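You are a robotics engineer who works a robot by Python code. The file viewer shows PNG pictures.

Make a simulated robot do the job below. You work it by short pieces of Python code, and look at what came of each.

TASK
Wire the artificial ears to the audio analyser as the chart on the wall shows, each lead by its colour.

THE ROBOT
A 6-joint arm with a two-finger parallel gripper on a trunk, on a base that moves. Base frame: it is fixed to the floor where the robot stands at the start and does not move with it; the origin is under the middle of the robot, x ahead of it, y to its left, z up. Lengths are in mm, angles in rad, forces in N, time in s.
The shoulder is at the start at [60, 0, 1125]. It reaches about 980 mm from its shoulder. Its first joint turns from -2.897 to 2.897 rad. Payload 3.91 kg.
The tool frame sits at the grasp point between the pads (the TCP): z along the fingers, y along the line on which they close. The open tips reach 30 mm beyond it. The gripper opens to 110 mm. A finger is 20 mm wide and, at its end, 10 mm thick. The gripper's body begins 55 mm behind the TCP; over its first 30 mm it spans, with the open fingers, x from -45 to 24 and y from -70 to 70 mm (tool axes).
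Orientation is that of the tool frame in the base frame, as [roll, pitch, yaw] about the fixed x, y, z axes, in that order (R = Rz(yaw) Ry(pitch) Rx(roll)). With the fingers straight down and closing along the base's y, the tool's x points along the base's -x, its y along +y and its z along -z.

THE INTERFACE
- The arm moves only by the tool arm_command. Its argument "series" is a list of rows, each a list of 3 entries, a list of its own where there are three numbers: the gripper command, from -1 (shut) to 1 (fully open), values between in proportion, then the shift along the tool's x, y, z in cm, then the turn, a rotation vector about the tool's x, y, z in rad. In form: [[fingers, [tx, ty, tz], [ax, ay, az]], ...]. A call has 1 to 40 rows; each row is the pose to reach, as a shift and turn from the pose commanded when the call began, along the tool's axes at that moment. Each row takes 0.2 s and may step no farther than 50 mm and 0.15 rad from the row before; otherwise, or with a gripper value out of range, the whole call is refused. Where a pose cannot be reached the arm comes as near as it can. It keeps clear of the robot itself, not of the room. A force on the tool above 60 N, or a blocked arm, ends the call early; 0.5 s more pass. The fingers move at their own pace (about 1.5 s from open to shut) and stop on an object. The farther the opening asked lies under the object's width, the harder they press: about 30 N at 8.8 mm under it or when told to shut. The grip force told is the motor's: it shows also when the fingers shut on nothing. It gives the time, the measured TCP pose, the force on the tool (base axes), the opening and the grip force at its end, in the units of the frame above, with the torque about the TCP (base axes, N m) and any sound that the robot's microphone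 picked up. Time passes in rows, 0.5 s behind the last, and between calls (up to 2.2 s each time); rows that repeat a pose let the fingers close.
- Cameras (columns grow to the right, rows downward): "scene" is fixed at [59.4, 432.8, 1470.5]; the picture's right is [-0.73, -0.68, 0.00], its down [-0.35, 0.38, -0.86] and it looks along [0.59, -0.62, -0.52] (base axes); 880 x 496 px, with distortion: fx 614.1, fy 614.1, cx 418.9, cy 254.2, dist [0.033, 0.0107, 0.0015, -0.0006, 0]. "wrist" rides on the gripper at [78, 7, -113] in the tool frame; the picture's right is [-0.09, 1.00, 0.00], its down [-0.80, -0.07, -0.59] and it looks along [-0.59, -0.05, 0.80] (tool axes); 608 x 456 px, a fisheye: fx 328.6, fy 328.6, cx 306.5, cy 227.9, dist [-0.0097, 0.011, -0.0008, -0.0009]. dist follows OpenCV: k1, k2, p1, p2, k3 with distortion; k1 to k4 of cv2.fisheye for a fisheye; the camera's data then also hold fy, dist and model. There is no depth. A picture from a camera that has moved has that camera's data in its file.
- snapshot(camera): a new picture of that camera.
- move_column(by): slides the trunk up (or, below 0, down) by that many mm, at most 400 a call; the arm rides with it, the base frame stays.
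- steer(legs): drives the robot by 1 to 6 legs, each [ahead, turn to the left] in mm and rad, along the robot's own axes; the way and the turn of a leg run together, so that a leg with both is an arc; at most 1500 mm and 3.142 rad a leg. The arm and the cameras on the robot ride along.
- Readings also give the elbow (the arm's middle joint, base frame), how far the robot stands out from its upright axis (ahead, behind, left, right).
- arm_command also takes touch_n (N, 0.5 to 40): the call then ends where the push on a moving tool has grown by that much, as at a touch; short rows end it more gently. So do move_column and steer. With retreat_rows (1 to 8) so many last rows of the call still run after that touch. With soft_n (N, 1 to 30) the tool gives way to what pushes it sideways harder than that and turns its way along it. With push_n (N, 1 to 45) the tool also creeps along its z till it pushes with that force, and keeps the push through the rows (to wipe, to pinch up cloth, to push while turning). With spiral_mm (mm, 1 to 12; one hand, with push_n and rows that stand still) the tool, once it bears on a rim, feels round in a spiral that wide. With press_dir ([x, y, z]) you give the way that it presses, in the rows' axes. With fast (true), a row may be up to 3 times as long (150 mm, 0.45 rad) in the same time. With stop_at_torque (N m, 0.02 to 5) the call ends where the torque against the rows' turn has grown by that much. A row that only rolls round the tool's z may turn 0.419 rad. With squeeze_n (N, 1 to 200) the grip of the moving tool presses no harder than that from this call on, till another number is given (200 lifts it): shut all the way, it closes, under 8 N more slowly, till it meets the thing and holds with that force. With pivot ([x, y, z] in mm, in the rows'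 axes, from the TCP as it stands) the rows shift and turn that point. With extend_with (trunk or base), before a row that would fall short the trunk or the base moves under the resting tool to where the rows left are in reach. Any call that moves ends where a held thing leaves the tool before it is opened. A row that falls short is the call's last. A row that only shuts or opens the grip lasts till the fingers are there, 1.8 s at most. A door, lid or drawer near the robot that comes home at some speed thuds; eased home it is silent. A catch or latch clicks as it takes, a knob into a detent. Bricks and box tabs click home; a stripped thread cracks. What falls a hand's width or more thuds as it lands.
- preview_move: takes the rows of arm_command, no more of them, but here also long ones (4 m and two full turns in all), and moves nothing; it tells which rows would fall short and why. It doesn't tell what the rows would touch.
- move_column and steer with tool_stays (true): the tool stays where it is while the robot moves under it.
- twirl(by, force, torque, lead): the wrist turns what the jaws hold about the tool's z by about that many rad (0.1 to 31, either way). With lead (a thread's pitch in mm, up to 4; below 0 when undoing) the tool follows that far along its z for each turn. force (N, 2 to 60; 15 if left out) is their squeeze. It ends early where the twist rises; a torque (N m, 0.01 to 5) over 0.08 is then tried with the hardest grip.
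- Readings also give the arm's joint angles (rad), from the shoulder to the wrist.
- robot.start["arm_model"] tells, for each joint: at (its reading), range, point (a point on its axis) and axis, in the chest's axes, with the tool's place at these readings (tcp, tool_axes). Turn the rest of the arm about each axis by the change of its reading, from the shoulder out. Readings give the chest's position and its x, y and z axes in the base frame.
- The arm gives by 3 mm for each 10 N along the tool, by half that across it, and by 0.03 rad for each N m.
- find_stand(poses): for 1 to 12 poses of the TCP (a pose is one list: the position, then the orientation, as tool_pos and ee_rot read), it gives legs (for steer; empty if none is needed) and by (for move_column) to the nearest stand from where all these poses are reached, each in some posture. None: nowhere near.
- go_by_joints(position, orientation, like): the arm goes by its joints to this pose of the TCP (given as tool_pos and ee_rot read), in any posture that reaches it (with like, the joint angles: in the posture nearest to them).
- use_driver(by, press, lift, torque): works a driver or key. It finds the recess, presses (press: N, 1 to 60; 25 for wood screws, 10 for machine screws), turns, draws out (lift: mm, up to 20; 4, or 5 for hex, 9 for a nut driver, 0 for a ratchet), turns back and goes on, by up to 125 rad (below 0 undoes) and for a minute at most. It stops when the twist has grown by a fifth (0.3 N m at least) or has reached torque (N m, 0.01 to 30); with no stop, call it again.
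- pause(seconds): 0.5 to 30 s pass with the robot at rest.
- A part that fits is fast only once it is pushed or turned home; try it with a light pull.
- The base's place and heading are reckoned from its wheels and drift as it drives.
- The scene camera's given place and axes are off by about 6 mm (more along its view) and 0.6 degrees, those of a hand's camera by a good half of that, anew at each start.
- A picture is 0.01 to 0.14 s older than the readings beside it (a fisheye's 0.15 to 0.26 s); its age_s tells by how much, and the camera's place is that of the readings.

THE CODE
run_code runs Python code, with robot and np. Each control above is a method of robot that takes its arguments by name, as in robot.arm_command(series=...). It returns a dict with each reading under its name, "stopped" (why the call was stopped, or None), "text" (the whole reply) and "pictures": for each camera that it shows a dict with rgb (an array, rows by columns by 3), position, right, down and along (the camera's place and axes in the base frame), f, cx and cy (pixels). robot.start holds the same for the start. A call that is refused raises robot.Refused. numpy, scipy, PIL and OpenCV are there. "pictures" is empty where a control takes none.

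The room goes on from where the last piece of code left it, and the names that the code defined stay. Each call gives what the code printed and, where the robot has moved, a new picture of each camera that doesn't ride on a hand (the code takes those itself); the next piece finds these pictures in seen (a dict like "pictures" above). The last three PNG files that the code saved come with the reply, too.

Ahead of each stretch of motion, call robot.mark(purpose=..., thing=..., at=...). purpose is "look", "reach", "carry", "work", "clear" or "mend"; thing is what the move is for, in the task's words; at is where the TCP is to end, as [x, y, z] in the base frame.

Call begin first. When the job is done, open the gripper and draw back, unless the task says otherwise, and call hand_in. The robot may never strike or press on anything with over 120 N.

Request:
begin()

```text
The code runs in /workdir/runs/start0.
time: 0.0
tool_pos: [276.1, -328.3, 1133.0]
ee_rot: [-3.141, -0.001, 3.141]
wrist_force: [0.9, 0.9, -0.1]
wrist_torque: [0.0, -0.03, -0.01]
grip_width: 109.9
finger_force: 0.1
joint angles: [0.988, 0.08, 0.0, 2.107, 0.0, 0.955, -0.988]
elbow: [97.2, -56.5, 1520.7]
trunk travel left (down, up): [-550.0, 60.0]
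robot x, y, heading: [4.1, 2.0, -0.002]
stands out: [333.0, 260.0, 263.0, 398.0]
chest position: [0.4, 0.1, 1125.5]
chest axes: [[1.0, 0.0001, 0.0], [-0.0001, 1.0, 0.0], [0.0, 0.0, 1.0]]
at 0 s; pictures: scene
```

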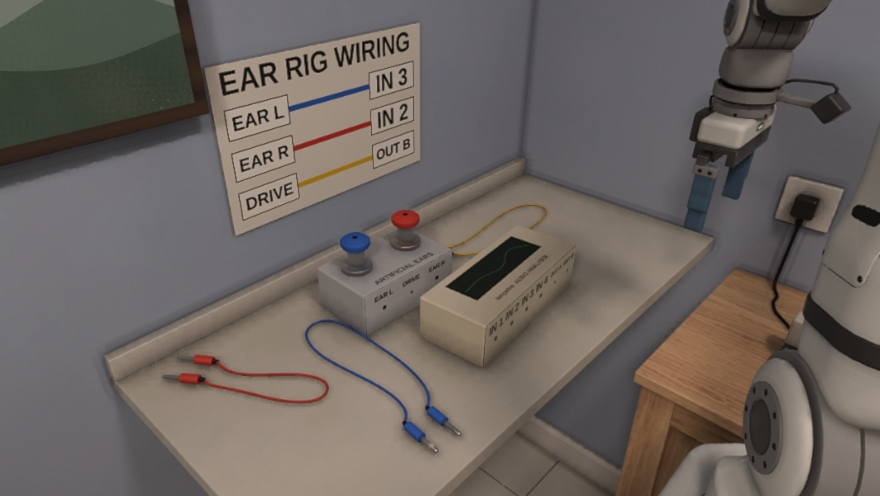

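```python
import cv2, json
from PIL import Image
s=robot.start
print({k:v for k,v in s.items() if k not in('pictures',)})
for k,p in s['pictures'].items():
    print(k,{a:b for a,b in p.items() if a!='rgb'})
sc=s['pictures']['scene']
def save(name,rgb,box=None,z=1):
    im=Image.fromarray(rgb)
    if box: im=im.crop(box)
    if z!=1: im=im.resize((int(im.width*z),int(im.height*z)),Image.LANCZOS)
    im.save(name)
save('a.png',sc['rgb'],(300,180,620,380),4)
save('b.png',sc['rgb'],(140,300,480,470),4)
w=robot.snapshot(camera='wrist')
print(w.keys())
wp=w['pictures']['wrist']
print({a:b for a,b in wp.items() if a!='rgb'})
save('w.png',wp['rgb'],None,2)
```

```text
{'stopped': None, 'text': 'time: 0.0\ntool_pos: [276.1, -328.3, 1133.0]\nee_rot: [-3.141, -0.001, 3.141]\nwrist_force: [0.9, 0.9, -0.1]\nwrist_torque: [0.0, -0.03, -0.01]\ngrip_width: 109.9\nfinger_force: 0.1\njoint angles: [0.988, 0.08, 0.0, 2.107, 0.0, 0.955, -0.988]\nelbow: [97.2, -56.5, 1520.7]\ntrunk travel left (down, up): [-550.0, 60.0]\nrobot x, y, heading: [4.1, 2.0, -0.002]\nstands out: [333.0, 260.0, 263.0, 398.0]\nchest position: [0.4, 0.1, 1125.5]\nchest axes: [[1.0, 0.0001, 0.0], [-0.0001, 1.0, 0.0], [0.0, 0.0, 1.0]]', 'time': 0.0, 'tool_pos': [276.1, -328.3, 1133.0], 'ee_rot': [-3.141, -0.001, 3.141], 'wrist_force': [0.9, 0.9, -0.1], 'wrist_torque': [0.0, -0.03, -0.01], 'grip_width': 109.9, 'finger_force': 0.1, 'joint angles': [0.988, 0.08, 0.0, 2.107, 0.0, 0.955, -0.988], 'elbow': [97.2, -56.5, 1520.7], 'trunk travel left (down, up)': [-550.0, 60.0], 'robot x, y, heading': [4.1, 2.0, -0.002], 'stands out': [333.0, 260.0, 263.0, 398.0], 'chest position': [0.4, 0.1, 1125.5], 'chest axes': [[1.0, 0.0001, 0.0], [-0.0001, 1.0, 0.0], [0.0, 0.0, 1.0]], 'arm_model': {'at': [0.98803, 0.07941, 0.0, 2.10661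, 0.0, 0.95539, -0.98803], 'range': [[-2.86234, 2.86234], [-1.46608, 2.05949], [0.0, 0.0], [0.03491, 2.56563], [-2.86234, 2.86234], [-2.00713, 2.00713], [-3.00197, 3.00197]], 'point': [[60.0, 0.0, -159.8], [60.0, 0.0, 0.2], [65.2, -7.9, 119.8], [98.2, -58.0, 395.9], [163.4, -156.9, 358.4], [276.5, -328.5, 213.2], [276.5, -328.5, 143.2]], 'axis': [[0.0, 0.0, -1.0], [0.8349, 0.5504, 0.0], [0.0, 0.0, 0.0], [0.8349, 0.5504, 0.0], [0.4494, -0.6818, -0.5772], [0.8349, 0.5504, 0.0], [0.0, 0.0, -1.0]], 'slides': [False, False, False, False, False, False, False], 'tcp': [276.5, -328.5, 8.2], 'tool_axes': [[-1.0, -0.0001, 0.0], [-0.0001, 1.0, 0.0], [0.0, 0.0, -1.0]]}}
scene {'position': array([  59.4,  432.8, 1470.5]), 'right': array([-0.7296, -0.6838,  0.    ]), 'down': array([-0.354 ,  0.3777, -0.8556]), 'along': array([ 0.5851, -0.6243, -0.5176]), 'f': 614.1, 'cx': 418.9, 'cy': 254.2, 'fy': 614.1, 'dist': array([ 0.033 ,  0.0107,  0.0015, -0.0006,  0.    ]), 'model': 'radial', 'age_s': 0.029}
wrist {'position': array([ 197.5, -321.7, 1247.8]), 'right': array([ 8.810e-02,  9.961e-01, -9.000e-04]), 'down': array([ 0.8013, -0.0704,  0.594 ]), 'along': array([ 0.5916, -0.053 , -0.8044]), 'f': 328.6, 'cx': 306.5, 'cy': 227.9, 'fy': 328.6, 'dist': array([-0.0097,  0.011 , -0.0008, -0.0009]), 'model': 'fisheye', 'age_s': 0.244}
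dict_keys(['stopped', 'text', 'taken', 'pictures'])
{'position': array([ 197.5, -321.7, 1247.8]), 'right': array([ 8.810e-02,  9.961e-01, -9.000e-04]), 'down': array([ 0.8013, -0.0704,  0.594 ]), 'along': array([ 0.5916, -0.053 , -0.8044]), 'f': 328.6, 'cx': 306.5, 'cy': 227.9, 'fy': 328.6, 'dist': array([-0.0097,  0.011 , -0.0008, -0.0009]), 'model': 'fisheye', 'age_s': 0.244}
at 0 s; pictures: a.png, b.png, w.png
```

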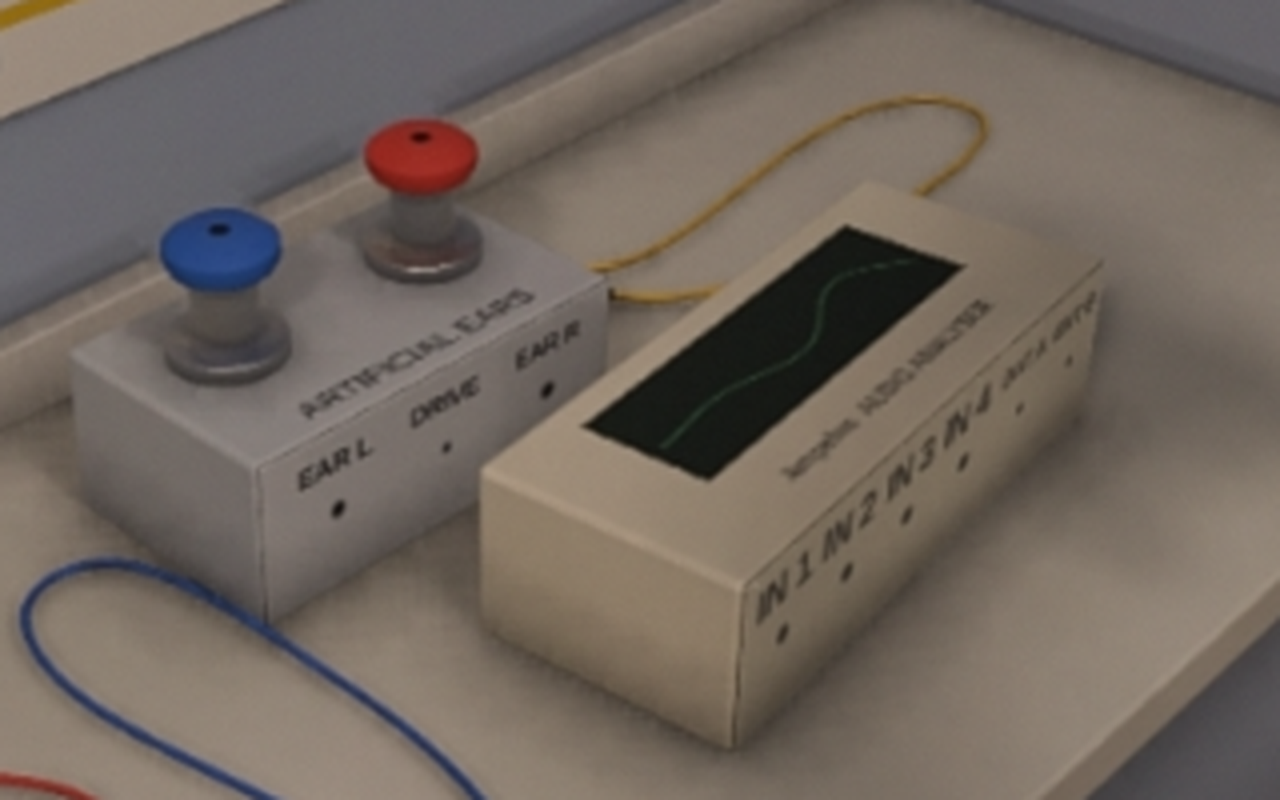

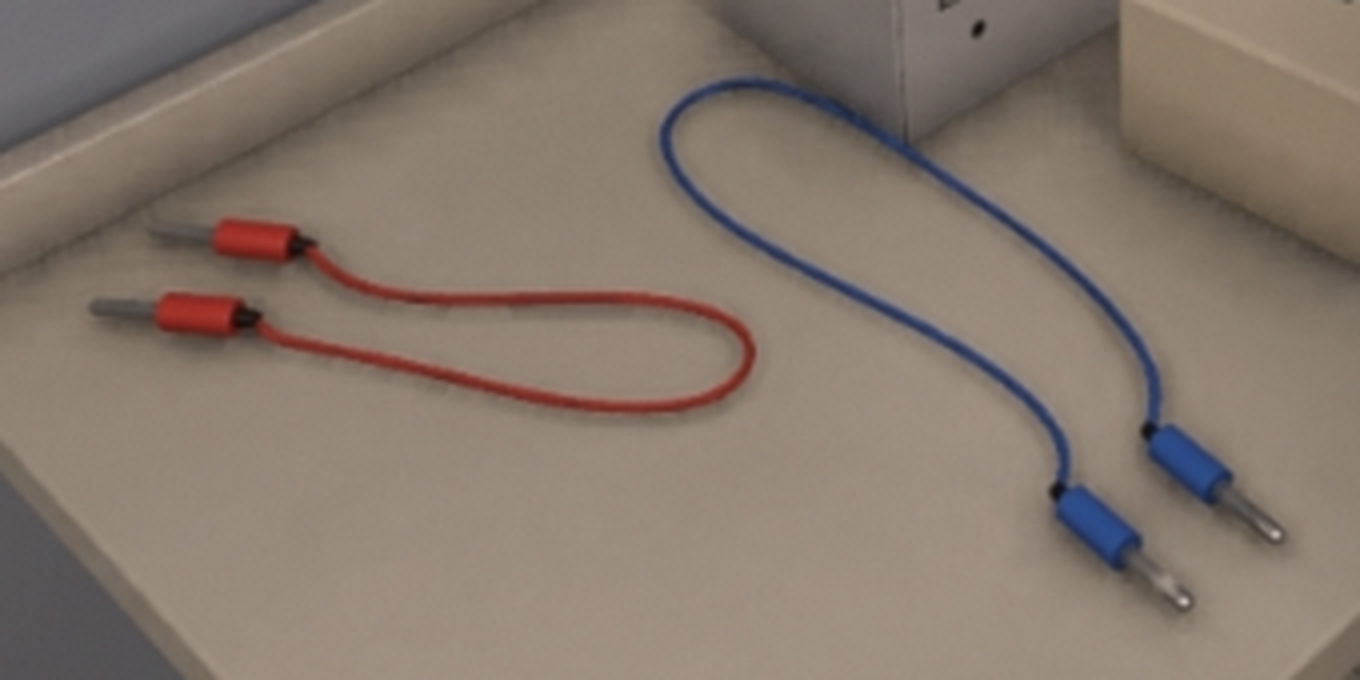

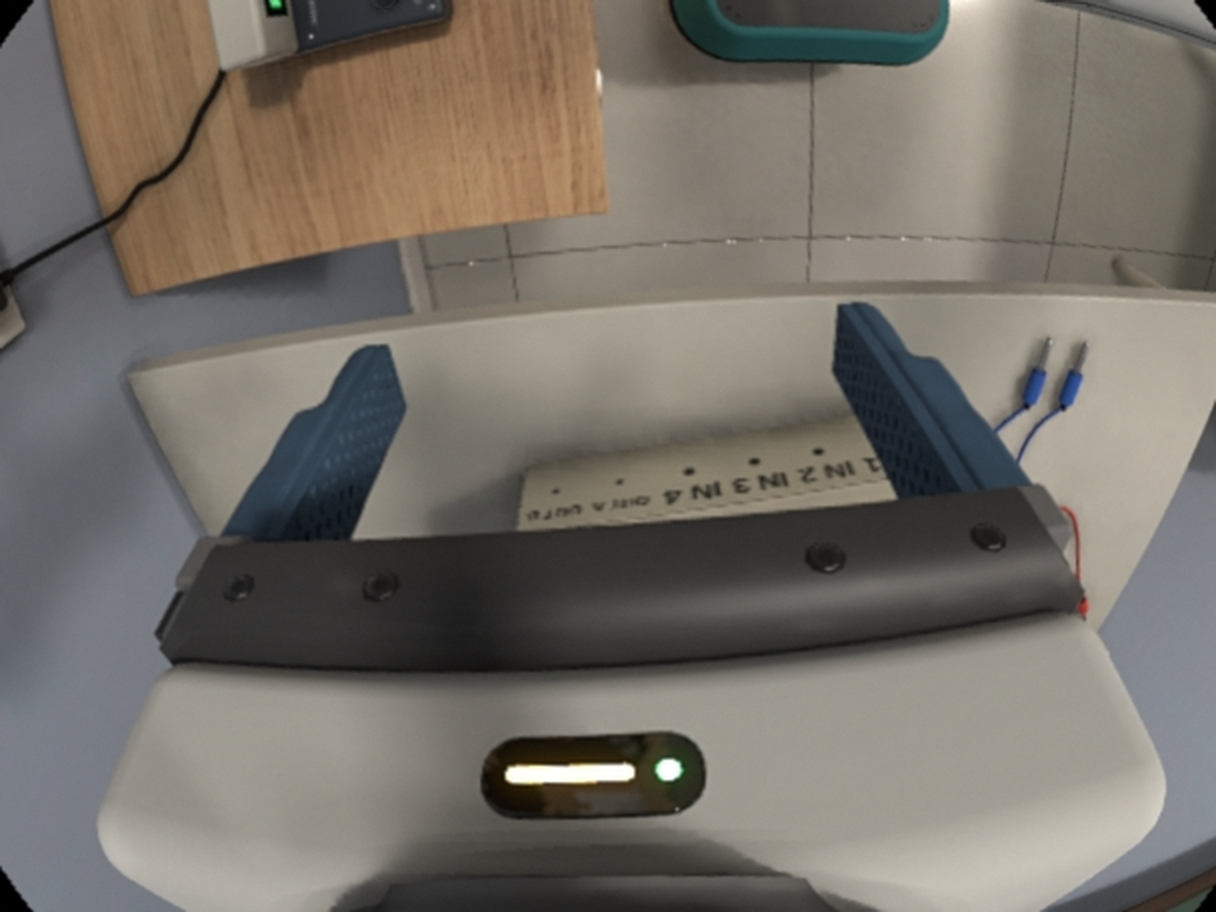

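```python
from scipy.spatial.transform import Rotation as Rot
from scipy.optimize import least_squares
def camR(p):
    R=np.array([p['right'],p['down'],p['along']],float).T
    u,_,vt=np.linalg.svd(R); return u@vt
def K(p): return np.array([[p['f'],0,p['cx']],[0,p['fy'],p['cy']],[0,0,1.]])
def ray(p,uv):
    uv=np.array(uv,float).reshape(-1,1,2)
    if p['model']=='fisheye':
        n=cv2.fisheye.undistortPoints(uv,K(p),np.array(p['dist'],float))
    else:
        n=cv2.undistortPoints(uv,K(p),np.array(p['dist'],float))
    n=n.reshape(-1,2); d=np.c_[n,np.ones(len(n))]@camR(p).T
    d/=np.linalg.norm(d,axis=1)[:,None]
    return d[0] if len(d)==1 else d
def proj(p,X):
    X=np.array(X,float).reshape(-1,3); c=(X-np.array(p['position']))@camR(p)
    if p['model']=='fisheye':
        r=np.hypot(c[:,0],c[:,1]); th=np.arctan2(r,c[:,2]); k=p['dist']
        td=th*(1+k[0]*th**2+k[1]*th**4+k[2]*th**6+k[3]*th**8)
        uv=np.c_[p['f']*td*c[:,0]/np.maximum(r,1e-9)+p['cx'],p['fy']*td*c[:,1]/np.maximum(r,1e-9)+p['cy']]
    else:
        uv=cv2.projectPoints(c.reshape(-1,1,3),np.zeros(3),np.zeros(3),K(p),np.array(p['dist'],float))[0].reshape(-1,2)
    return uv[0] if len(uv)==1 else uv
def tri(obs):
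    A=np.zeros((3,3));b=np.zeros(3)
    for p,uv in obs:
        d=ray(p,uv);M=np.eye(3)-np.outer(d,d);A+=M;b+=M@np.array(p['position'])
    X=np.linalg.solve(A,b)
    return X,[np.round(proj(p,X)-np.array(uv),1) for p,uv in obs]
def onz(p,uv,z):
    d=ray(p,uv);o=np.array(p['position']);return o+d*((z-o[2])/d[2])
def snap(cam,n=1):
    ps=[robot.snapshot(camera=cam)['pictures'][cam] for i in range(n)]
    p=dict(ps[-1]); p['rgb']=np.mean([q['rgb'].astype(float) for q in ps],0).round().astype(np.uint8); return p
from PIL import ImageDraw
def zoom(name,p,box,z,pts=None,step=10,gain=1):
    rgb=p['rgb'] if isinstance(p,dict) else p
    rgb=np.clip(rgb.astype(float)*gain,0,255).astype(np.uint8)
    im=Image.fromarray(rgb).crop(box); im=im.resize((im.width*z,im.height*z),Image.BICUBIC)
    d=ImageDraw.Draw(im)
    for u in range((box[0]//step+1)*step,box[2],step):
        x=(u-box[0]+.5)*z; d.line([x,0,x,6],fill=(255,255,0)); d.text((x-8,8),str(u),fill=(255,255,0))
    for v in range((box[1]//step+1)*step,box[3],step):
        y=(v-box[1]+.5)*z; d.line([0,y,6,y],fill=(255,255,0)); d.text((8,y-5),str(v),fill=(255,255,0))
    if pts is not None:
        for u,v in np.array(pts).reshape(-1,2):
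            x=(u-box[0]+.5)*z;y=(v-box[1]+.5)*z; d.line([x-5,y,x+5,y],fill=(0,255,0)); d.line([x,y-5,x,y+5],fill=(0,255,0))
    im.save(name)
S0=snap('scene',6); W0=snap('wrist',6)
def dark(p,uv,r=4):
    g=p['rgb'].astype(float).mean(2); u,v=int(round(uv[0])),int(round(uv[1]))
    a=g[v-r:v+r+1,u-r:u+r+1]; bg=np.median(np.r_[a[0],a[-1],a[:,0],a[:,-1]]); w=np.clip(bg-a-0.2*(bg-a.min()),0,None)
    yy,xx=np.mgrid[v-r:v+r+1,u-r:u+r+1]; return np.array([(w*xx).sum()/w.sum(),(w*yy).sum()/w.sum()])
hs={'IN1':(495.3,338),'IN2':(511.3,322.5),'IN3':(526.5,308.5),'IN4':(540.5,295),'OA':(554.7,282),'OB':(567,270),'EL':(384.3,307),'DR':(411.5,291.5),'ER':(436.5,277)}
hs={k:dark(S0,v,3) for k,v in hs.items()}
hw={'IN2':(409,225.5),'IN3':(377,230.5),'IN4':(344,235.3),'OA':(309.5,240.5),'OB':(277.5,245)}
hw={k:dark(W0,v,4) for k,v in hw.items()}
print(hs,hw)
for k in hw: print(k,tri([(S0,hs[k]),(W0,hw[k])]))
zoom('a.png',S0,(305,190,600,380),5,step=20,gain=1.4)
zoom('b.png',S0,(390,390,480,465),12,gain=1.4)
zoom('c.png',W0,(480,150,570,240),10,gain=1.3)
```

```text
{'IN1': array([495.18321105, 338.06150194]), 'IN2': array([511.23734533, 322.67716535]), 'IN3': array([526.22795472, 308.42511187]), 'IN4': array([540.34111022, 295.1179941 ]), 'OA': array([554.67806841, 281.93829645]), 'OB': array([566.82420749, 270.02209414]), 'EL': array([384.1098666 , 306.81449786]), 'DR': array([411.26152074, 291.4312596 ]), 'ER': array([436.38332459, 277.09351512])} {'IN2': array([408.67371057, 225.41402103]), 'IN3': array([376.74656274, 230.30507741]), 'IN4': array([344.13657633, 235.35318776]), 'OA': array([309.3368072 , 240.52392231]), 'OB': array([277.52304798, 245.16682346])}
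IN2 (array([ 464.64789389, -205.6884676 ,  898.19069172]), [array([0.6, 0.9]), array([0.1, 1.2])])
IN3 (array([ 468.4380952 , -250.57951428,  898.96694425]), [array([0.6, 0.9]), array([0.1, 1.2])])
IN4 (array([ 472.19187797, -295.2888054 ,  899.83645166]), [array([0.6, 0.8]), array([0. , 1.1])])
OA (array([ 475.77263574, -342.71764297,  900.85726092]), [array([0.4, 0.6]), array([0. , 0.9])])
OB (array([ 479.63754257, -386.78548986,  901.86945183]), [array([0.5, 0.7]), array([0. , 1.1])])
at 0 s; pictures: a.png, b.png, c.png
```

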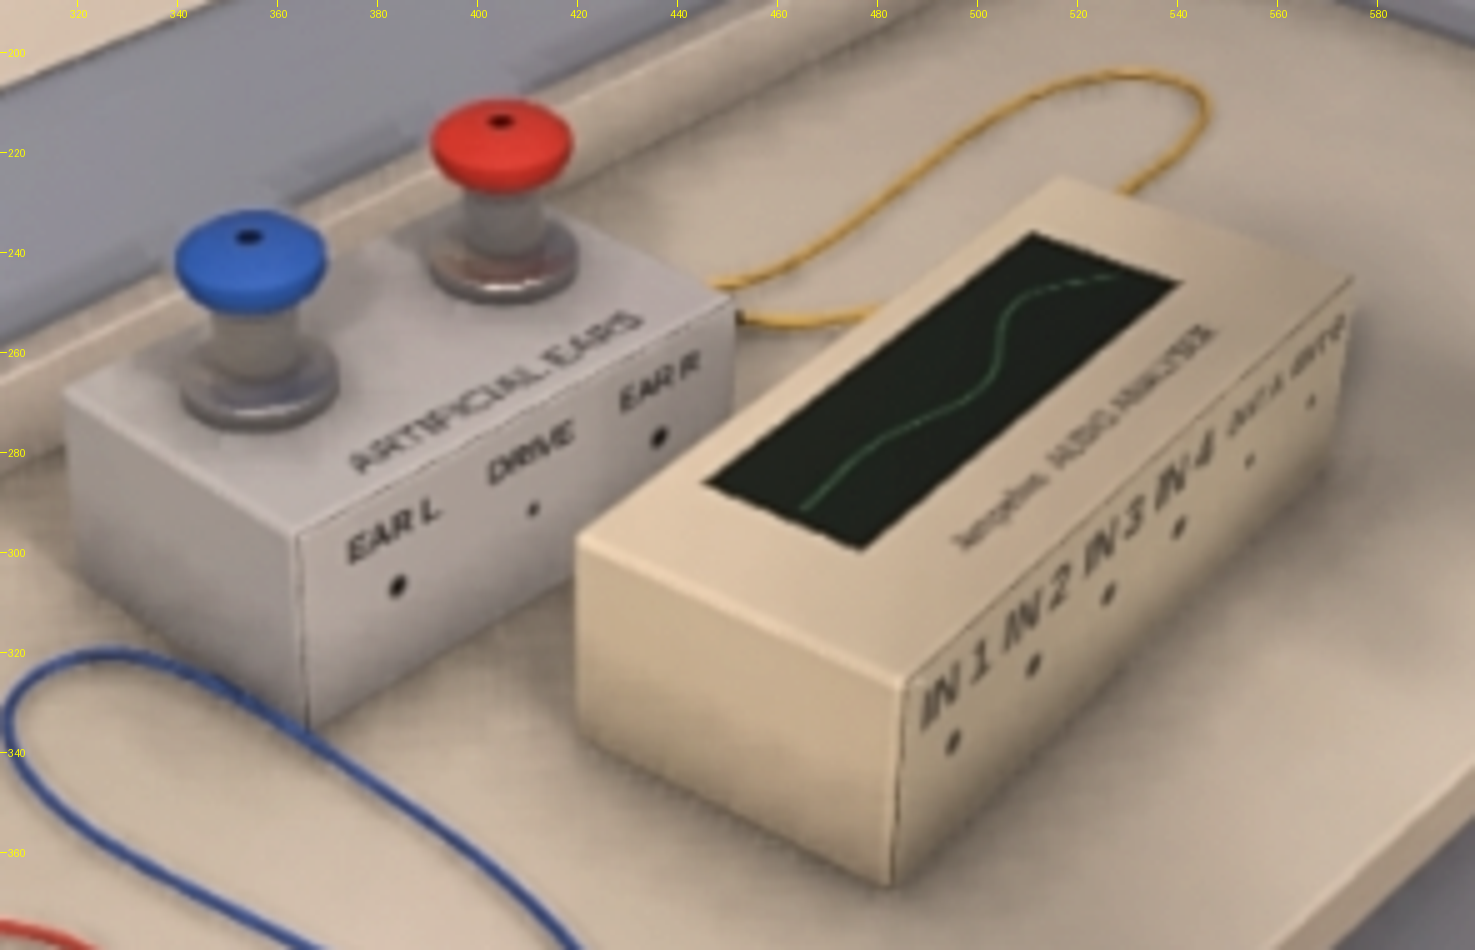

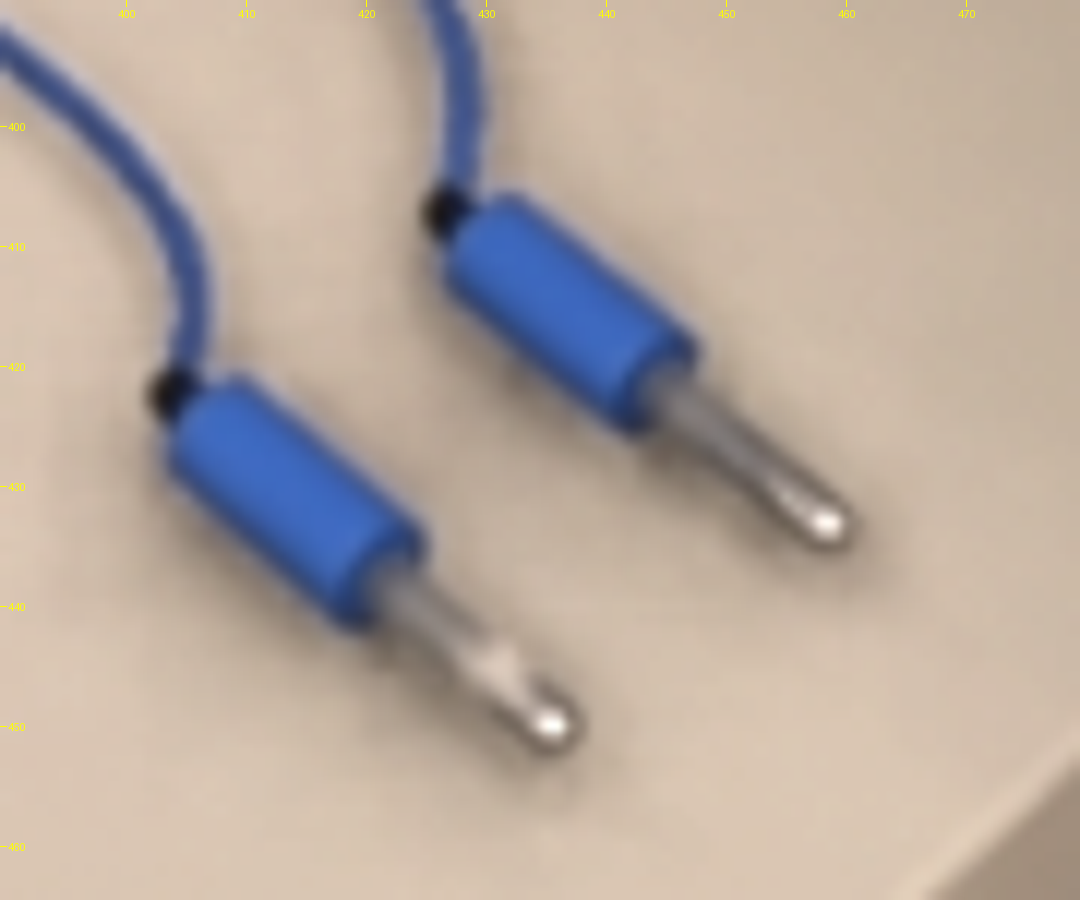

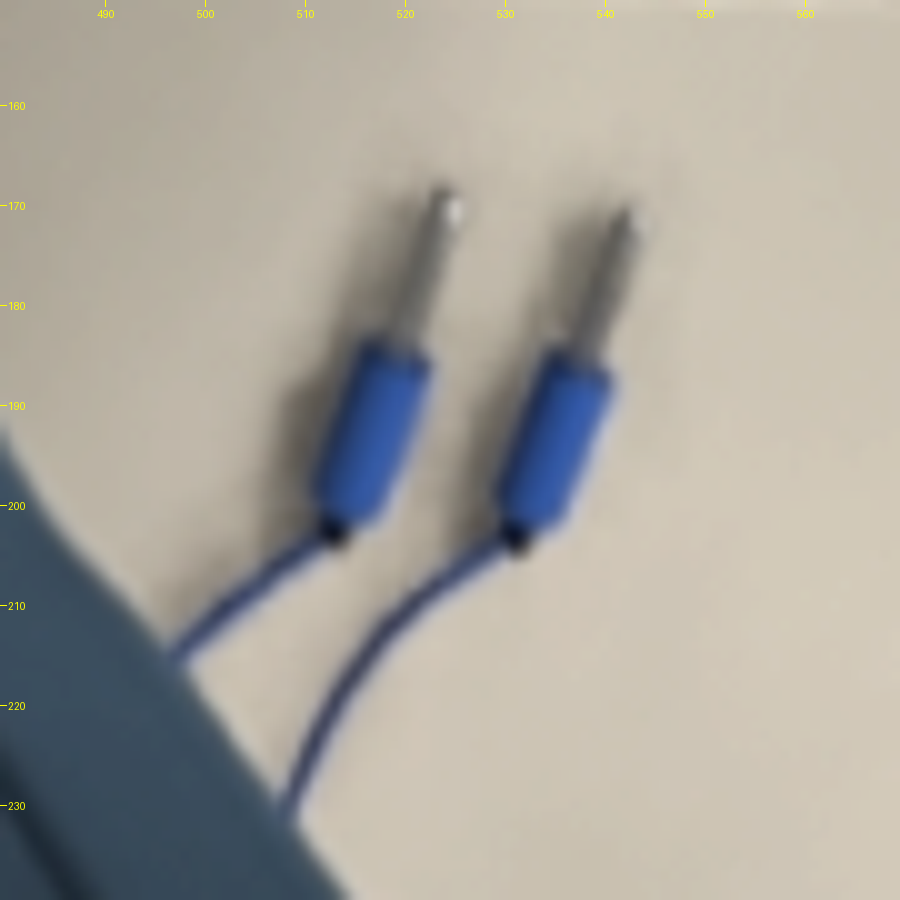

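```python
np.set_printoptions(precision=1,suppress=True,linewidth=160)
print('tips',tri([(S0,(458.3,433)),(W0,(524,170.3))]),tri([(S0,(435.5,449.7)),(W0,(542.5,172))]))
print('boots',tri([(S0,(426.5,407.3)),(W0,(513,202.5))]),tri([(S0,(404,422.5)),(W0,(531,203.3))]))
print('table corner',tri([(S0,(713,238)),(W0,(64,187))]))
for zt in (858,862,866):
  print(zt)
  for n,uv in dict(an_fl=(482.5,366.5),an_bl=(420.5,336),ear_fl=(366,335),ear_bl=(320,304),tc=(713,238),tfront=(466,465),tleft=(118,385),tleft2=(207,495),tback=(526,172)).items(): print(n,onz(S0,uv,zt))
zoom('a.png',S0,(150,340,240,400),12,gain=1.4)
zoom('b.png',W0,(240,190,470,280),6,gain=1.3)
zoom('c.png',S0,(0,0,880,496),2,step=50,gain=1.3)
```

```text
tips (array([403.6, -10.1, 862.6]), [array([0.8, 0.9]), array([0.1, 1. ])]) (array([407.1,  29.9, 862.2]), [array([0.8, 1. ]), array([0.1, 1. ])])
boots (array([462.8, -14.9, 862.4]), [array([1.1, 1.6]), array([0.1, 1.6])]) (array([466.4,  24.9, 862. ]), [array([1.1, 1.5]), array([0.1, 1.5])])
table corner (array([ 356.7, -717.5,  877.3]), [array([-0.3, -0.2]), array([-0.1, -0.4])])
858
an_fl [ 464.  -136.4  858. ]
an_bl [ 579.4 -125.7  858. ]
ear_fl [644.  -68.7 858. ]
ear_bl [762.6 -72.1 858. ]
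tc [ 365.7 -754.6  858. ]
tfront [368.5  18.6 858. ]
tleft [818.2 245.2 858. ]
tleft2 [562.1 256.3 858. ]
tback [ 827.1 -773.5  858. ]
862
an_fl [ 461.4 -132.7  862. ]
an_bl [ 576.  -122.1  862. ]
ear_fl [640.2 -65.4 862. ]
ear_bl [758.  -68.8 862. ]
tc [ 363.7 -746.9  862. ]
tfront [366.4  21.3 862. ]
tleft [813.3 246.4 862. ]
tleft2 [558.8 257.4 862. ]
tback [ 822.1 -765.6  862. ]
866
an_fl [ 458.7 -128.9  866. ]
an_bl [ 572.6 -118.4  866. ]
ear_fl [636.4 -62.2 866. ]
ear_bl [753.4 -65.5 866. ]
tc [ 361.7 -739.1  866. ]
tfront [364.4  24.  866. ]
tleft [808.3 247.6 866. ]
tleft2 [555.5 258.6 866. ]
tback [ 817.1 -757.7  866. ]
at 0 s; pictures: a.png, b.png, c.png
```

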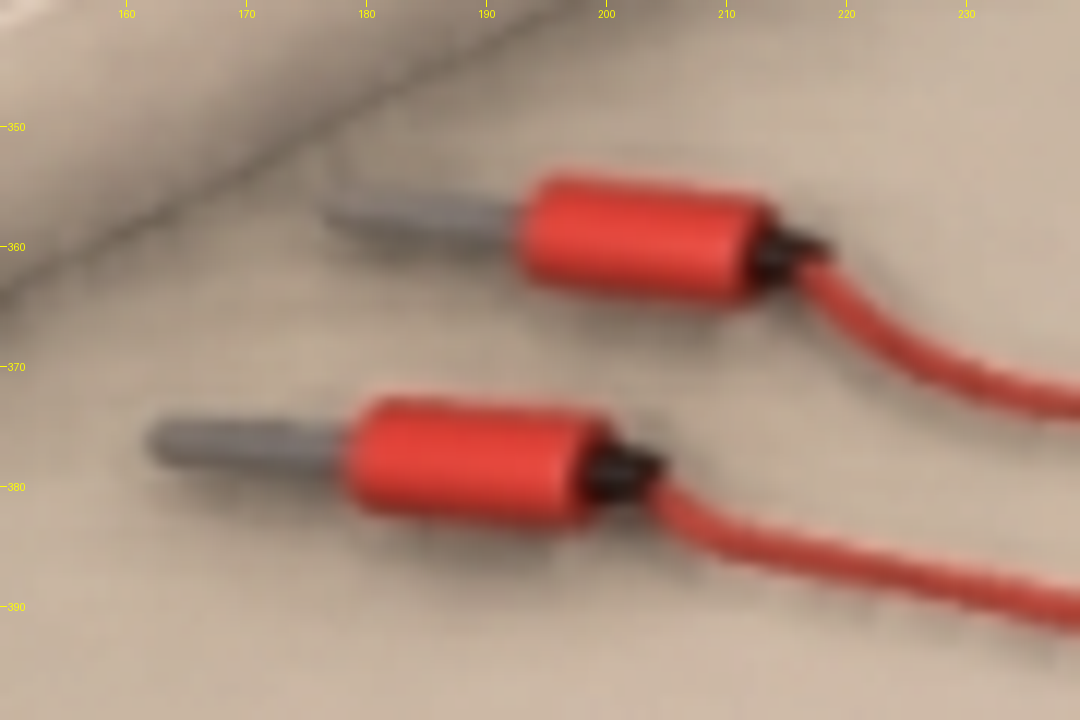

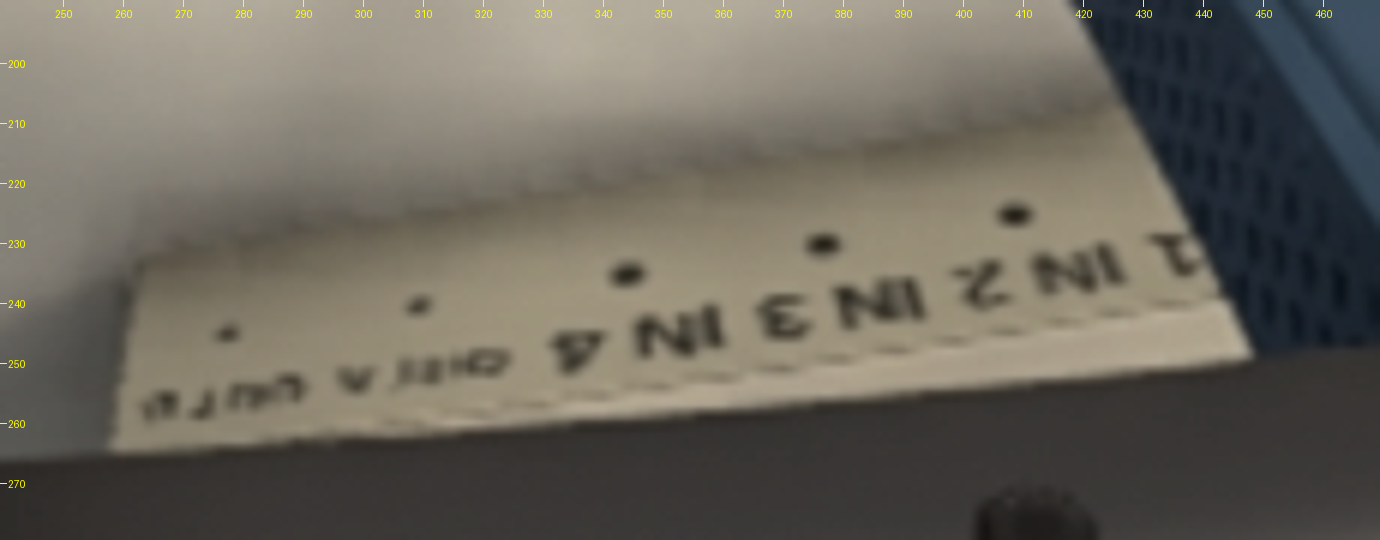

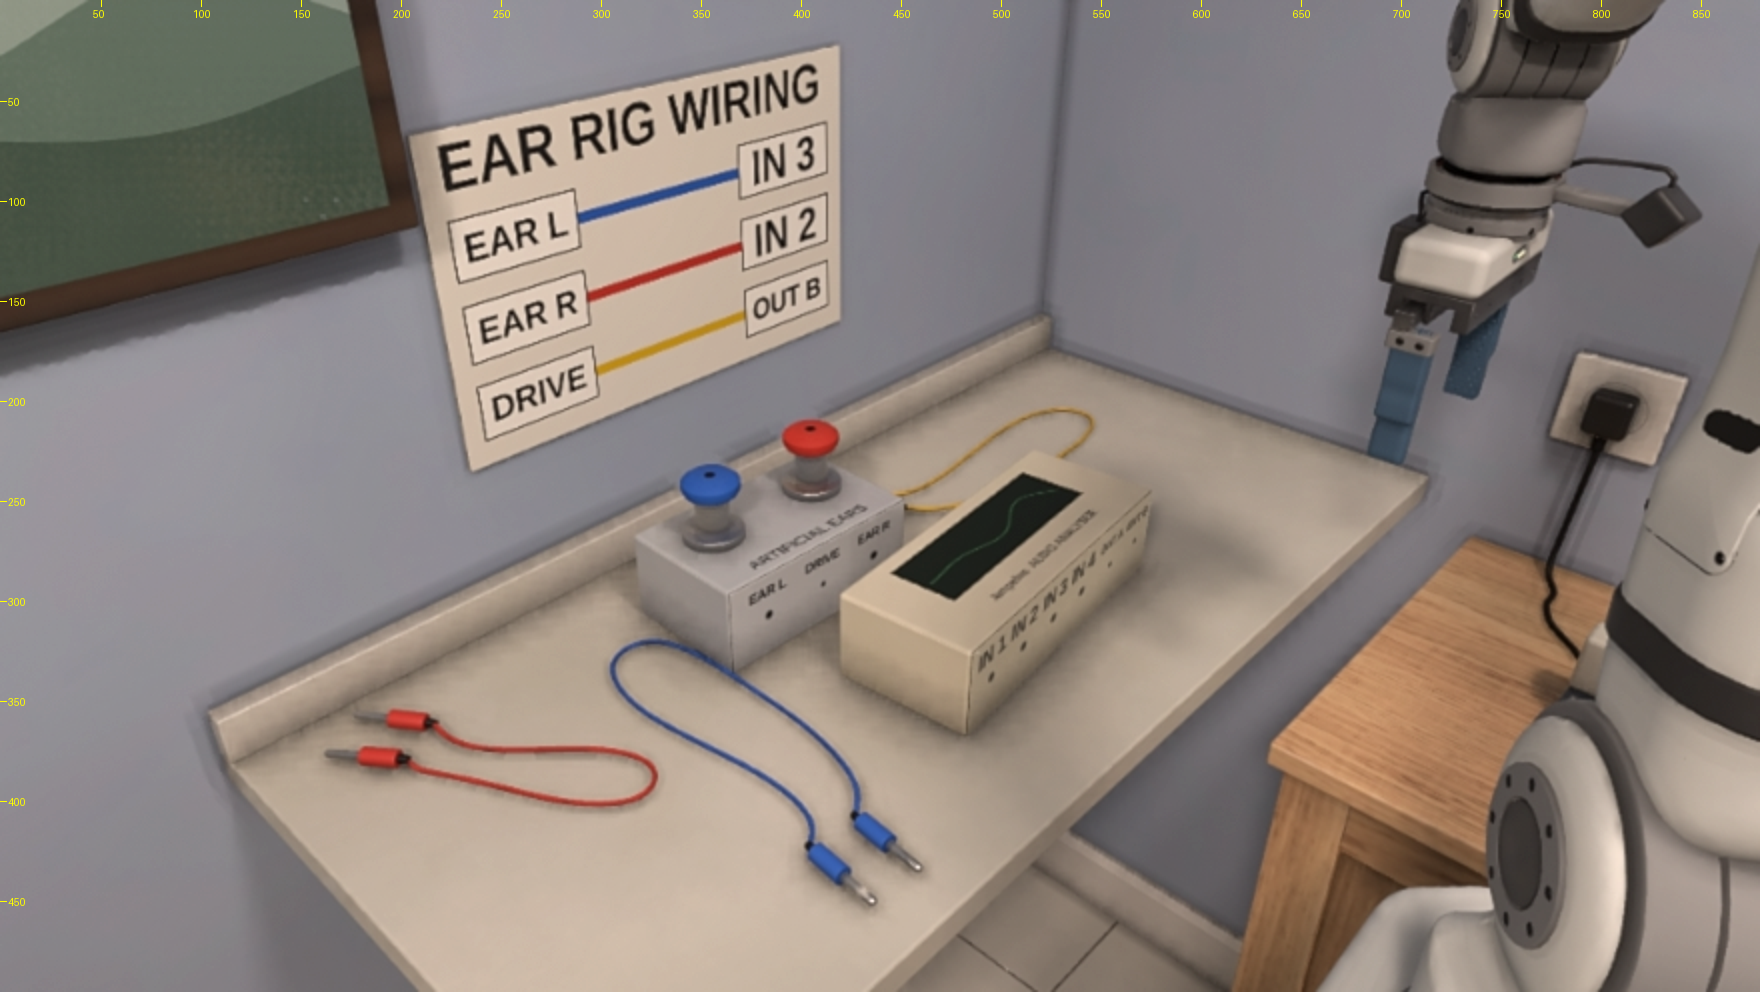

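```python
def boxpts(q):
    x,y,a,L,D,H,zt=q
    f=np.array([np.cos(a),np.sin(a),0]); r=np.array([np.sin(a),-np.cos(a),0]); o=np.array([x,y,zt]); u=np.array([0,0,H])
    return dict(flb=o,flt=o+u,blb=o+f*D,blt=o+f*D+u,frt=o+r*L+u,frb=o+r*L,brt=o+r*L+f*D+u)
an=dict(flb=(482.5,366.5),flt=(484.5,326),blb=(420.5,336),blt=(419.7,297.3),brt=(516.5,224.7),frt=(575.3,245))
ea=dict(flb=(366,335),flt=(363.5,296),blt=(317.3,268),frt=(451,249.7),blb=(320,304))
for zt in (855,858):
  for nm,ob,q0 in (('an',an,[464,-136,.08,270,115,70]),('ea',ea,[644,-68,0,200,115,70])):
    f=lambda q:np.concatenate([proj(S0,boxpts(list(q)+[zt])[k])-v for k,v in ob.items()])
    r=least_squares(f,q0); print(zt,nm,np.round(r.x,3).tolist(),r.fun); bp=boxpts(list(r.x)+[zt]); print(bp)
    x,y,a=r.x[:3]; n=np.array([np.cos(a),np.sin(a),0])
    for k in (['IN1','IN2','IN3','IN4','OA','OB'] if nm=='an' else ['EL','DR','ER']):
        d=ray(S0,hs[k]);o=S0['position'];print(k,o+d*((bp['flb']-o)@n)/(d@n))
for uv in [(162,376),(178.5,377.3),(198,378.3),(204,379),(176.5,356.7),(193,358.3),(212,360.3),(218,361)]: print(uv,onz(S0,uv,862))
for uv in [(460,434.3),(444.5,422),(429,409),(426.5,407.3)]: print(uv,onz(S0,uv,862))
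def plen(uvs,z=858):
    P=np.array([onz(S0,u,z) for u in uvs]); print(P[:,:2].tolist() if 0 else P[:,:2].T); return np.linalg.norm(np.diff(P,axis=0),axis=1).sum()
print('red',plen([(204,379),(210,384),(240,391),(280,400),(305,402),(320,398),(328,388),(322,378),(300,373),(260,374),(236,373),(225,369),(218,361)]))
print('blue',plen([(404,422),(405,412),(397,399),(375,383),(345,368),(320,353),(307,340),(307,328),(318,321),(335,321),(355,331),(385,351),(412,373),(425,390),(427,405)]))
print('yellow',plen([(447,246),(460,244),(480,230),(500,214),(520,205),(535,204),(546,210),(542,220),(528,228),(505,243),(480,252),(462,254),(452,253)]))
```

```text
855 an [466.38, -138.832, 0.093, 291.008, 116.659, 75.175] [-0.3 -0.   0.4  0.2 -0.5 -0.   0.4 -0.2  0.1  0.4 -0.1 -0.3]
{'flb': array([ 466.4, -138.8,  855. ]), 'flt': array([ 466.4, -138.8,  930.2]), 'blb': array([ 582.5, -128. ,  855. ]), 'blt': array([ 582.5, -128. ,  930.2]), 'frt': array([ 493.5, -428.6,  930.2]), 'frb': array([ 493.5, -428.6,  855. ]), 'brt': array([ 609.7, -417.7,  930.2])}
IN1 [ 469.4 -171.4  887.8]
IN2 [ 473.8 -218.   888.1]
IN3 [ 478.2 -264.6  888.3]
IN4 [ 482.5 -311.4  888.2]
OA [ 487.3 -362.3  887.3]
OB [ 491.6 -407.8  888.4]
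855 ea [647.609, -71.368, -0.029, 198.107, 117.268, 73.957] [-0.2 -0.3  0.2  0.6 -0.4 -0.4 -0.1 -0.1  0.6  0.2]
{'flb': array([647.6, -71.4, 855. ]), 'flt': array([647.6, -71.4, 929. ]), 'blb': array([764.8, -74.8, 855. ]), 'blt': array([764.8, -74.8, 929. ]), 'frt': array([ 641.8, -269.4,  929. ]), 'frb': array([ 641.8, -269.4,  855. ]), 'brt': array([ 759. , -272.8,  929. ])}
EL [ 646.4 -112.   888.6]
DR [ 644.6 -173.   888.6]
ER [ 642.8 -233.8  888.8]
858 an [464.397, -136.046, 0.093, 289.59, 116.09, 74.808] [-0.3 -0.   0.4  0.2 -0.5 -0.   0.4 -0.2  0.1  0.4 -0.1 -0.3]
{'flb': array([ 464.4, -136. ,  858. ]), 'flt': array([ 464.4, -136. ,  932.8]), 'blb': array([ 580. , -125.2,  858. ]), 'blt': array([ 580. , -125.2,  932.8]), 'frt': array([ 491.4, -424.4,  932.8]), 'frb': array([ 491.4, -424.4,  858. ]), 'brt': array([ 607. , -413.6,  932.8])}
IN1 [ 467.4 -168.4  890.6]
IN2 [ 471.8 -214.9  891. ]
IN3 [ 476.1 -261.2  891.1]
IN4 [ 480.5 -307.8  891. ]
OA [ 485.2 -358.5  890.1]
OB [ 489.5 -403.7  891.2]
858 ea [644.742, -68.911, -0.029, 197.141, 116.697, 73.597] [-0.2 -0.3  0.2  0.6 -0.4 -0.4 -0.1 -0.1  0.6  0.2]
{'flb': array([644.7, -68.9, 858. ]), 'flt': array([644.7, -68.9, 931.6]), 'blb': array([761.4, -72.3, 858. ]), 'blt': array([761.4, -72.3, 931.6]), 'frt': array([ 638.9, -266. ,  931.6]), 'frb': array([ 638.9, -266. ,  858. ]), 'brt': array([ 755.6, -269.4,  931.6])}
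EL [ 643.6 -109.4  891.5]
DR [ 641.8 -170.1  891.4]
ER [ 640.  -230.5  891.6]
(162, 376) [785.5 196.2 862. ]
(178.5, 377.3) [765.7 181.7 862. ]
(198, 378.3) [743.5 164.1 862. ]
(204, 379) [735.9 159.1 862. ]
(176.5, 356.7) [809.3 161.5 862. ]
(193, 358.3) [788.1 146.8 862. ]
(212, 360.3) [763.4 130.1 862. ]
(218, 361) [755.5 125.  862. ]
(460, 434.3) [402.7 -10.9 862. ]
(444.5, 422) [431. -13. 862.]
(429, 409) [461.5 -16.2 862. ]
(426.5, 407.3) [466.1 -16.2 862. ]
[[740.4 724.9 681.5 626.  597.7 588.6 595.7 617.9 649.6 690.4 717.7 737.  760.1]
 [157.3 156.9 136.  108.4  87.4  68.5  48.4  41.2  56.3  97.  119.3 125.5 123. ]]
red 398.0205707069076
[[472.6 484.1 509.2 554.5 609.8 663.1 702.3 726.4 727.9 707.7 664.3 594.3 530.3 492.8 471.2]
 [ 20.7   7.   -2.8  -3.8   4.6   8.3   2.5 -16.3 -39.9 -58.8 -63.6 -62.2 -54.9 -42.2 -22.8]]
blue 567.7427090247959
[[ 732.7  719.   725.8  738.7  732.3  710.9  676.8  657.2  658.6  656.4  671.   691.6  708.1]
 [-366.6 -390.1 -462.4 -548.2 -613.4 -640.3 -632.  -586.7 -537.1 -454.3 -392.9 -363.3 -352.9]]
yellow 622.0684409678096
at 0 s; pictures: none, as the robot has not moved
```

```python
R0=np.array([[-1,0,0],[0,1,0],[0,0,-1.]])
def RT(psi,tilt=0,roll=0): return Rot.from_euler('z',psi).as_matrix()@Rot.from_euler('y',-tilt).as_matrix()@Rot.from_euler('x',roll).as_matrix()@R0
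ST={'r':robot.start}
def pose():
    r=ST['r']; return np.array(r['tool_pos'],float),Rot.from_euler('xyz',r['ee_rot']).as_matrix()
def ang():
    _,R=pose(); e=Rot.from_matrix(R@R0.T).as_euler('ZYX'); return np.array([e[0],-e[1],e[2]])
def gcmd(w): return float(np.clip(w/55-1,-1,1))
ST['w']=110
def path(wps,v=38,wv=0.12,rnd=40,psi0=None):
    """wps: list of (xyz,(psi,tilt,roll),width); rounded corners, eased ends"""
    p0,_=pose(); a0=ang()
    if psi0 is None: psi0=ST.get('psi',0)
    a0[0]+=2*np.pi*np.round((psi0-a0[0])/(2*np.pi))
    Q=[np.r_[p0,a0,ST['w']]]
    for p,a,w in wps:
        a=list(np.atleast_1d(a))+[0,0]; Q.append(np.r_[p,a[:3],w])
    Q=np.array(Q,float)
    dist=lambda d:max(np.linalg.norm(d[:3]),np.linalg.norm(d[3:6])*v/wv,1e-3)
    P=[Q[0]]
    for i in range(1,len(Q)-1):
        la,lb=dist(Q[i]-Q[i-1]),dist(Q[i+1]-Q[i]); r_=rnd[i-1] if hasattr(rnd,'__len__') else rnd
        A=Q[i]+(Q[i-1]-Q[i])*min(r_/la,.5); B=Q[i]+(Q[i+1]-Q[i])*min(r_/lb,.5)
        for t in np.linspace(0,1,12): P.append((1-t)**2*A+2*t*(1-t)*Q[i]+t*t*B)
    P.append(Q[-1]); P=np.array(P)
    s=np.r_[0,np.cumsum([dist(d) for d in np.diff(P,axis=0)])]; L=s[-1]
    n=int(np.ceil(L/v))+2
    sp=np.minimum(1,np.minimum(np.arange(n)+.75,n-np.arange(n)-.25)/2.0); u=np.cumsum(sp)/sp.sum()*L
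    return np.array([[np.interp(x,s,P[:,j]) for j in range(7)] for x in u])
def rows(T):
    p0,R=pose()
    return [[gcmd(q[6]),(R.T@(q[:3]-p0)/10).tolist(),Rot.from_matrix(R.T@RT(*q[3:6])).as_rotvec().tolist()] for q in T]
def show(r):
    print('stopped:',r['stopped'],'| t',r.get('time'),'pos',r['tool_pos'],'ang',np.round(ang(),3).tolist(),'F',r['wrist_force'],'T',r['wrist_torque'],'w',r['grip_width'],r['finger_force'],'q',r['joint angles'])
    known=('time','tool_pos','ee_rot','wrist_force','wrist_torque','grip_width','finger_force','joint angles','elbow','trunk travel','robot x','stands out','chest')
    for l in r['text'].split('\n'):
        if not l.startswith(known): print('  >',l)
def run(T,**kw):
    r=robot.arm_command(series=rows(T),**kw); ST['r']=r; ST['w']=T[-1][6]; ST['psi']=T[-1][3]; show(r); return r
def prev(T):
    r=robot.preview_move(series=rows(T)); print(len(T),'rows:',r['text'])
VIEWS={}
def view(name,n=4,cam='wrist'):
    p=snap(cam,n); p['tp'],p['tR']=pose(); p['w']=ST['r']['grip_width']; VIEWS[name]=p; return p
W0['tp'],W0['tR']=pose(); VIEWS['W0']=W0
T=path([((605,-272,1025),0.09,110)])
print(T); prev(T)
for nm,p,a in [('red1',(755,173,886),.63),('red2',(776,138,886),.63),('yel',(745,-330,886),1.0),('blue',(446,-14,886),3.04),('blue2',(449,26,886),3.04)]:
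    print(nm); prev(path([(p,a,30)],v=100,wv=.3))
```

```text
[[ 287.8 -326.3 1129.1    0.    -0.    -0.   110. ]
 [ 315.3 -321.6 1120.1    0.    -0.    -0.   110. ]
 [ 346.6 -316.2 1109.9    0.    -0.    -0.   110. ]
 [ 377.9 -310.9 1099.6    0.    -0.    -0.   110. ]
 [ 409.2 -305.5 1089.3    0.    -0.    -0.   110. ]
 [ 440.6 -300.1 1079.     0.    -0.    -0.   110. ]
 [ 471.9 -294.8 1068.7    0.1   -0.    -0.   110. ]
 [ 503.2 -289.4 1058.4    0.1   -0.    -0.   110. ]
 [ 534.5 -284.1 1048.1    0.1   -0.    -0.   110. ]
 [ 565.8 -278.7 1037.9    0.1   -0.    -0.   110. ]
 [ 593.3 -274.  1028.9    0.1   -0.    -0.   110. ]
 [ 605.  -272.  1025.     0.1    0.     0.   110. ]]
12 rows: every row is in reach
red1
10 rows: every row is in reach
red2
10 rows: every row is in reach
yel
8 rows: every row is in reach
blue
13 rows: every row is in reach
blue2
13 rows: every row is in reach
at 0 s; pictures: scene
```

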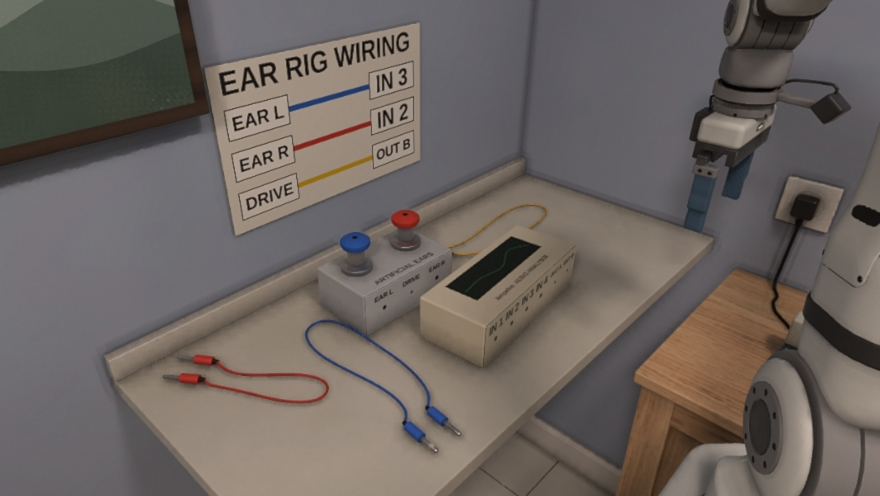

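```python
robot.mark(purpose='reach',thing='audio analyser (its back, to make room for the EAR R plug)',at=[605,-272,1025])
r=run(T)
W1=view('W1'); S1=view('S1',4,'scene')
zoom('w.png',W1,(0,0,608,330),3,step=20,gain=1.2)
```

```text
stopped: None | t 3.2 pos [605.7, -270.9, 1025.8] ang [0.088, -0.001, -0.001] F [0.0, 0.2, -1.4] T [-0.03, -0.01, 0.0] w 109.9 0.0 q [0.463, 0.689, 0.0, 1.484, -0.002, 0.97, -0.55]
  > joints allow a turn about the tool's z of: [3.491, -2.443]
at 3 s; pictures: scene, w.png
```

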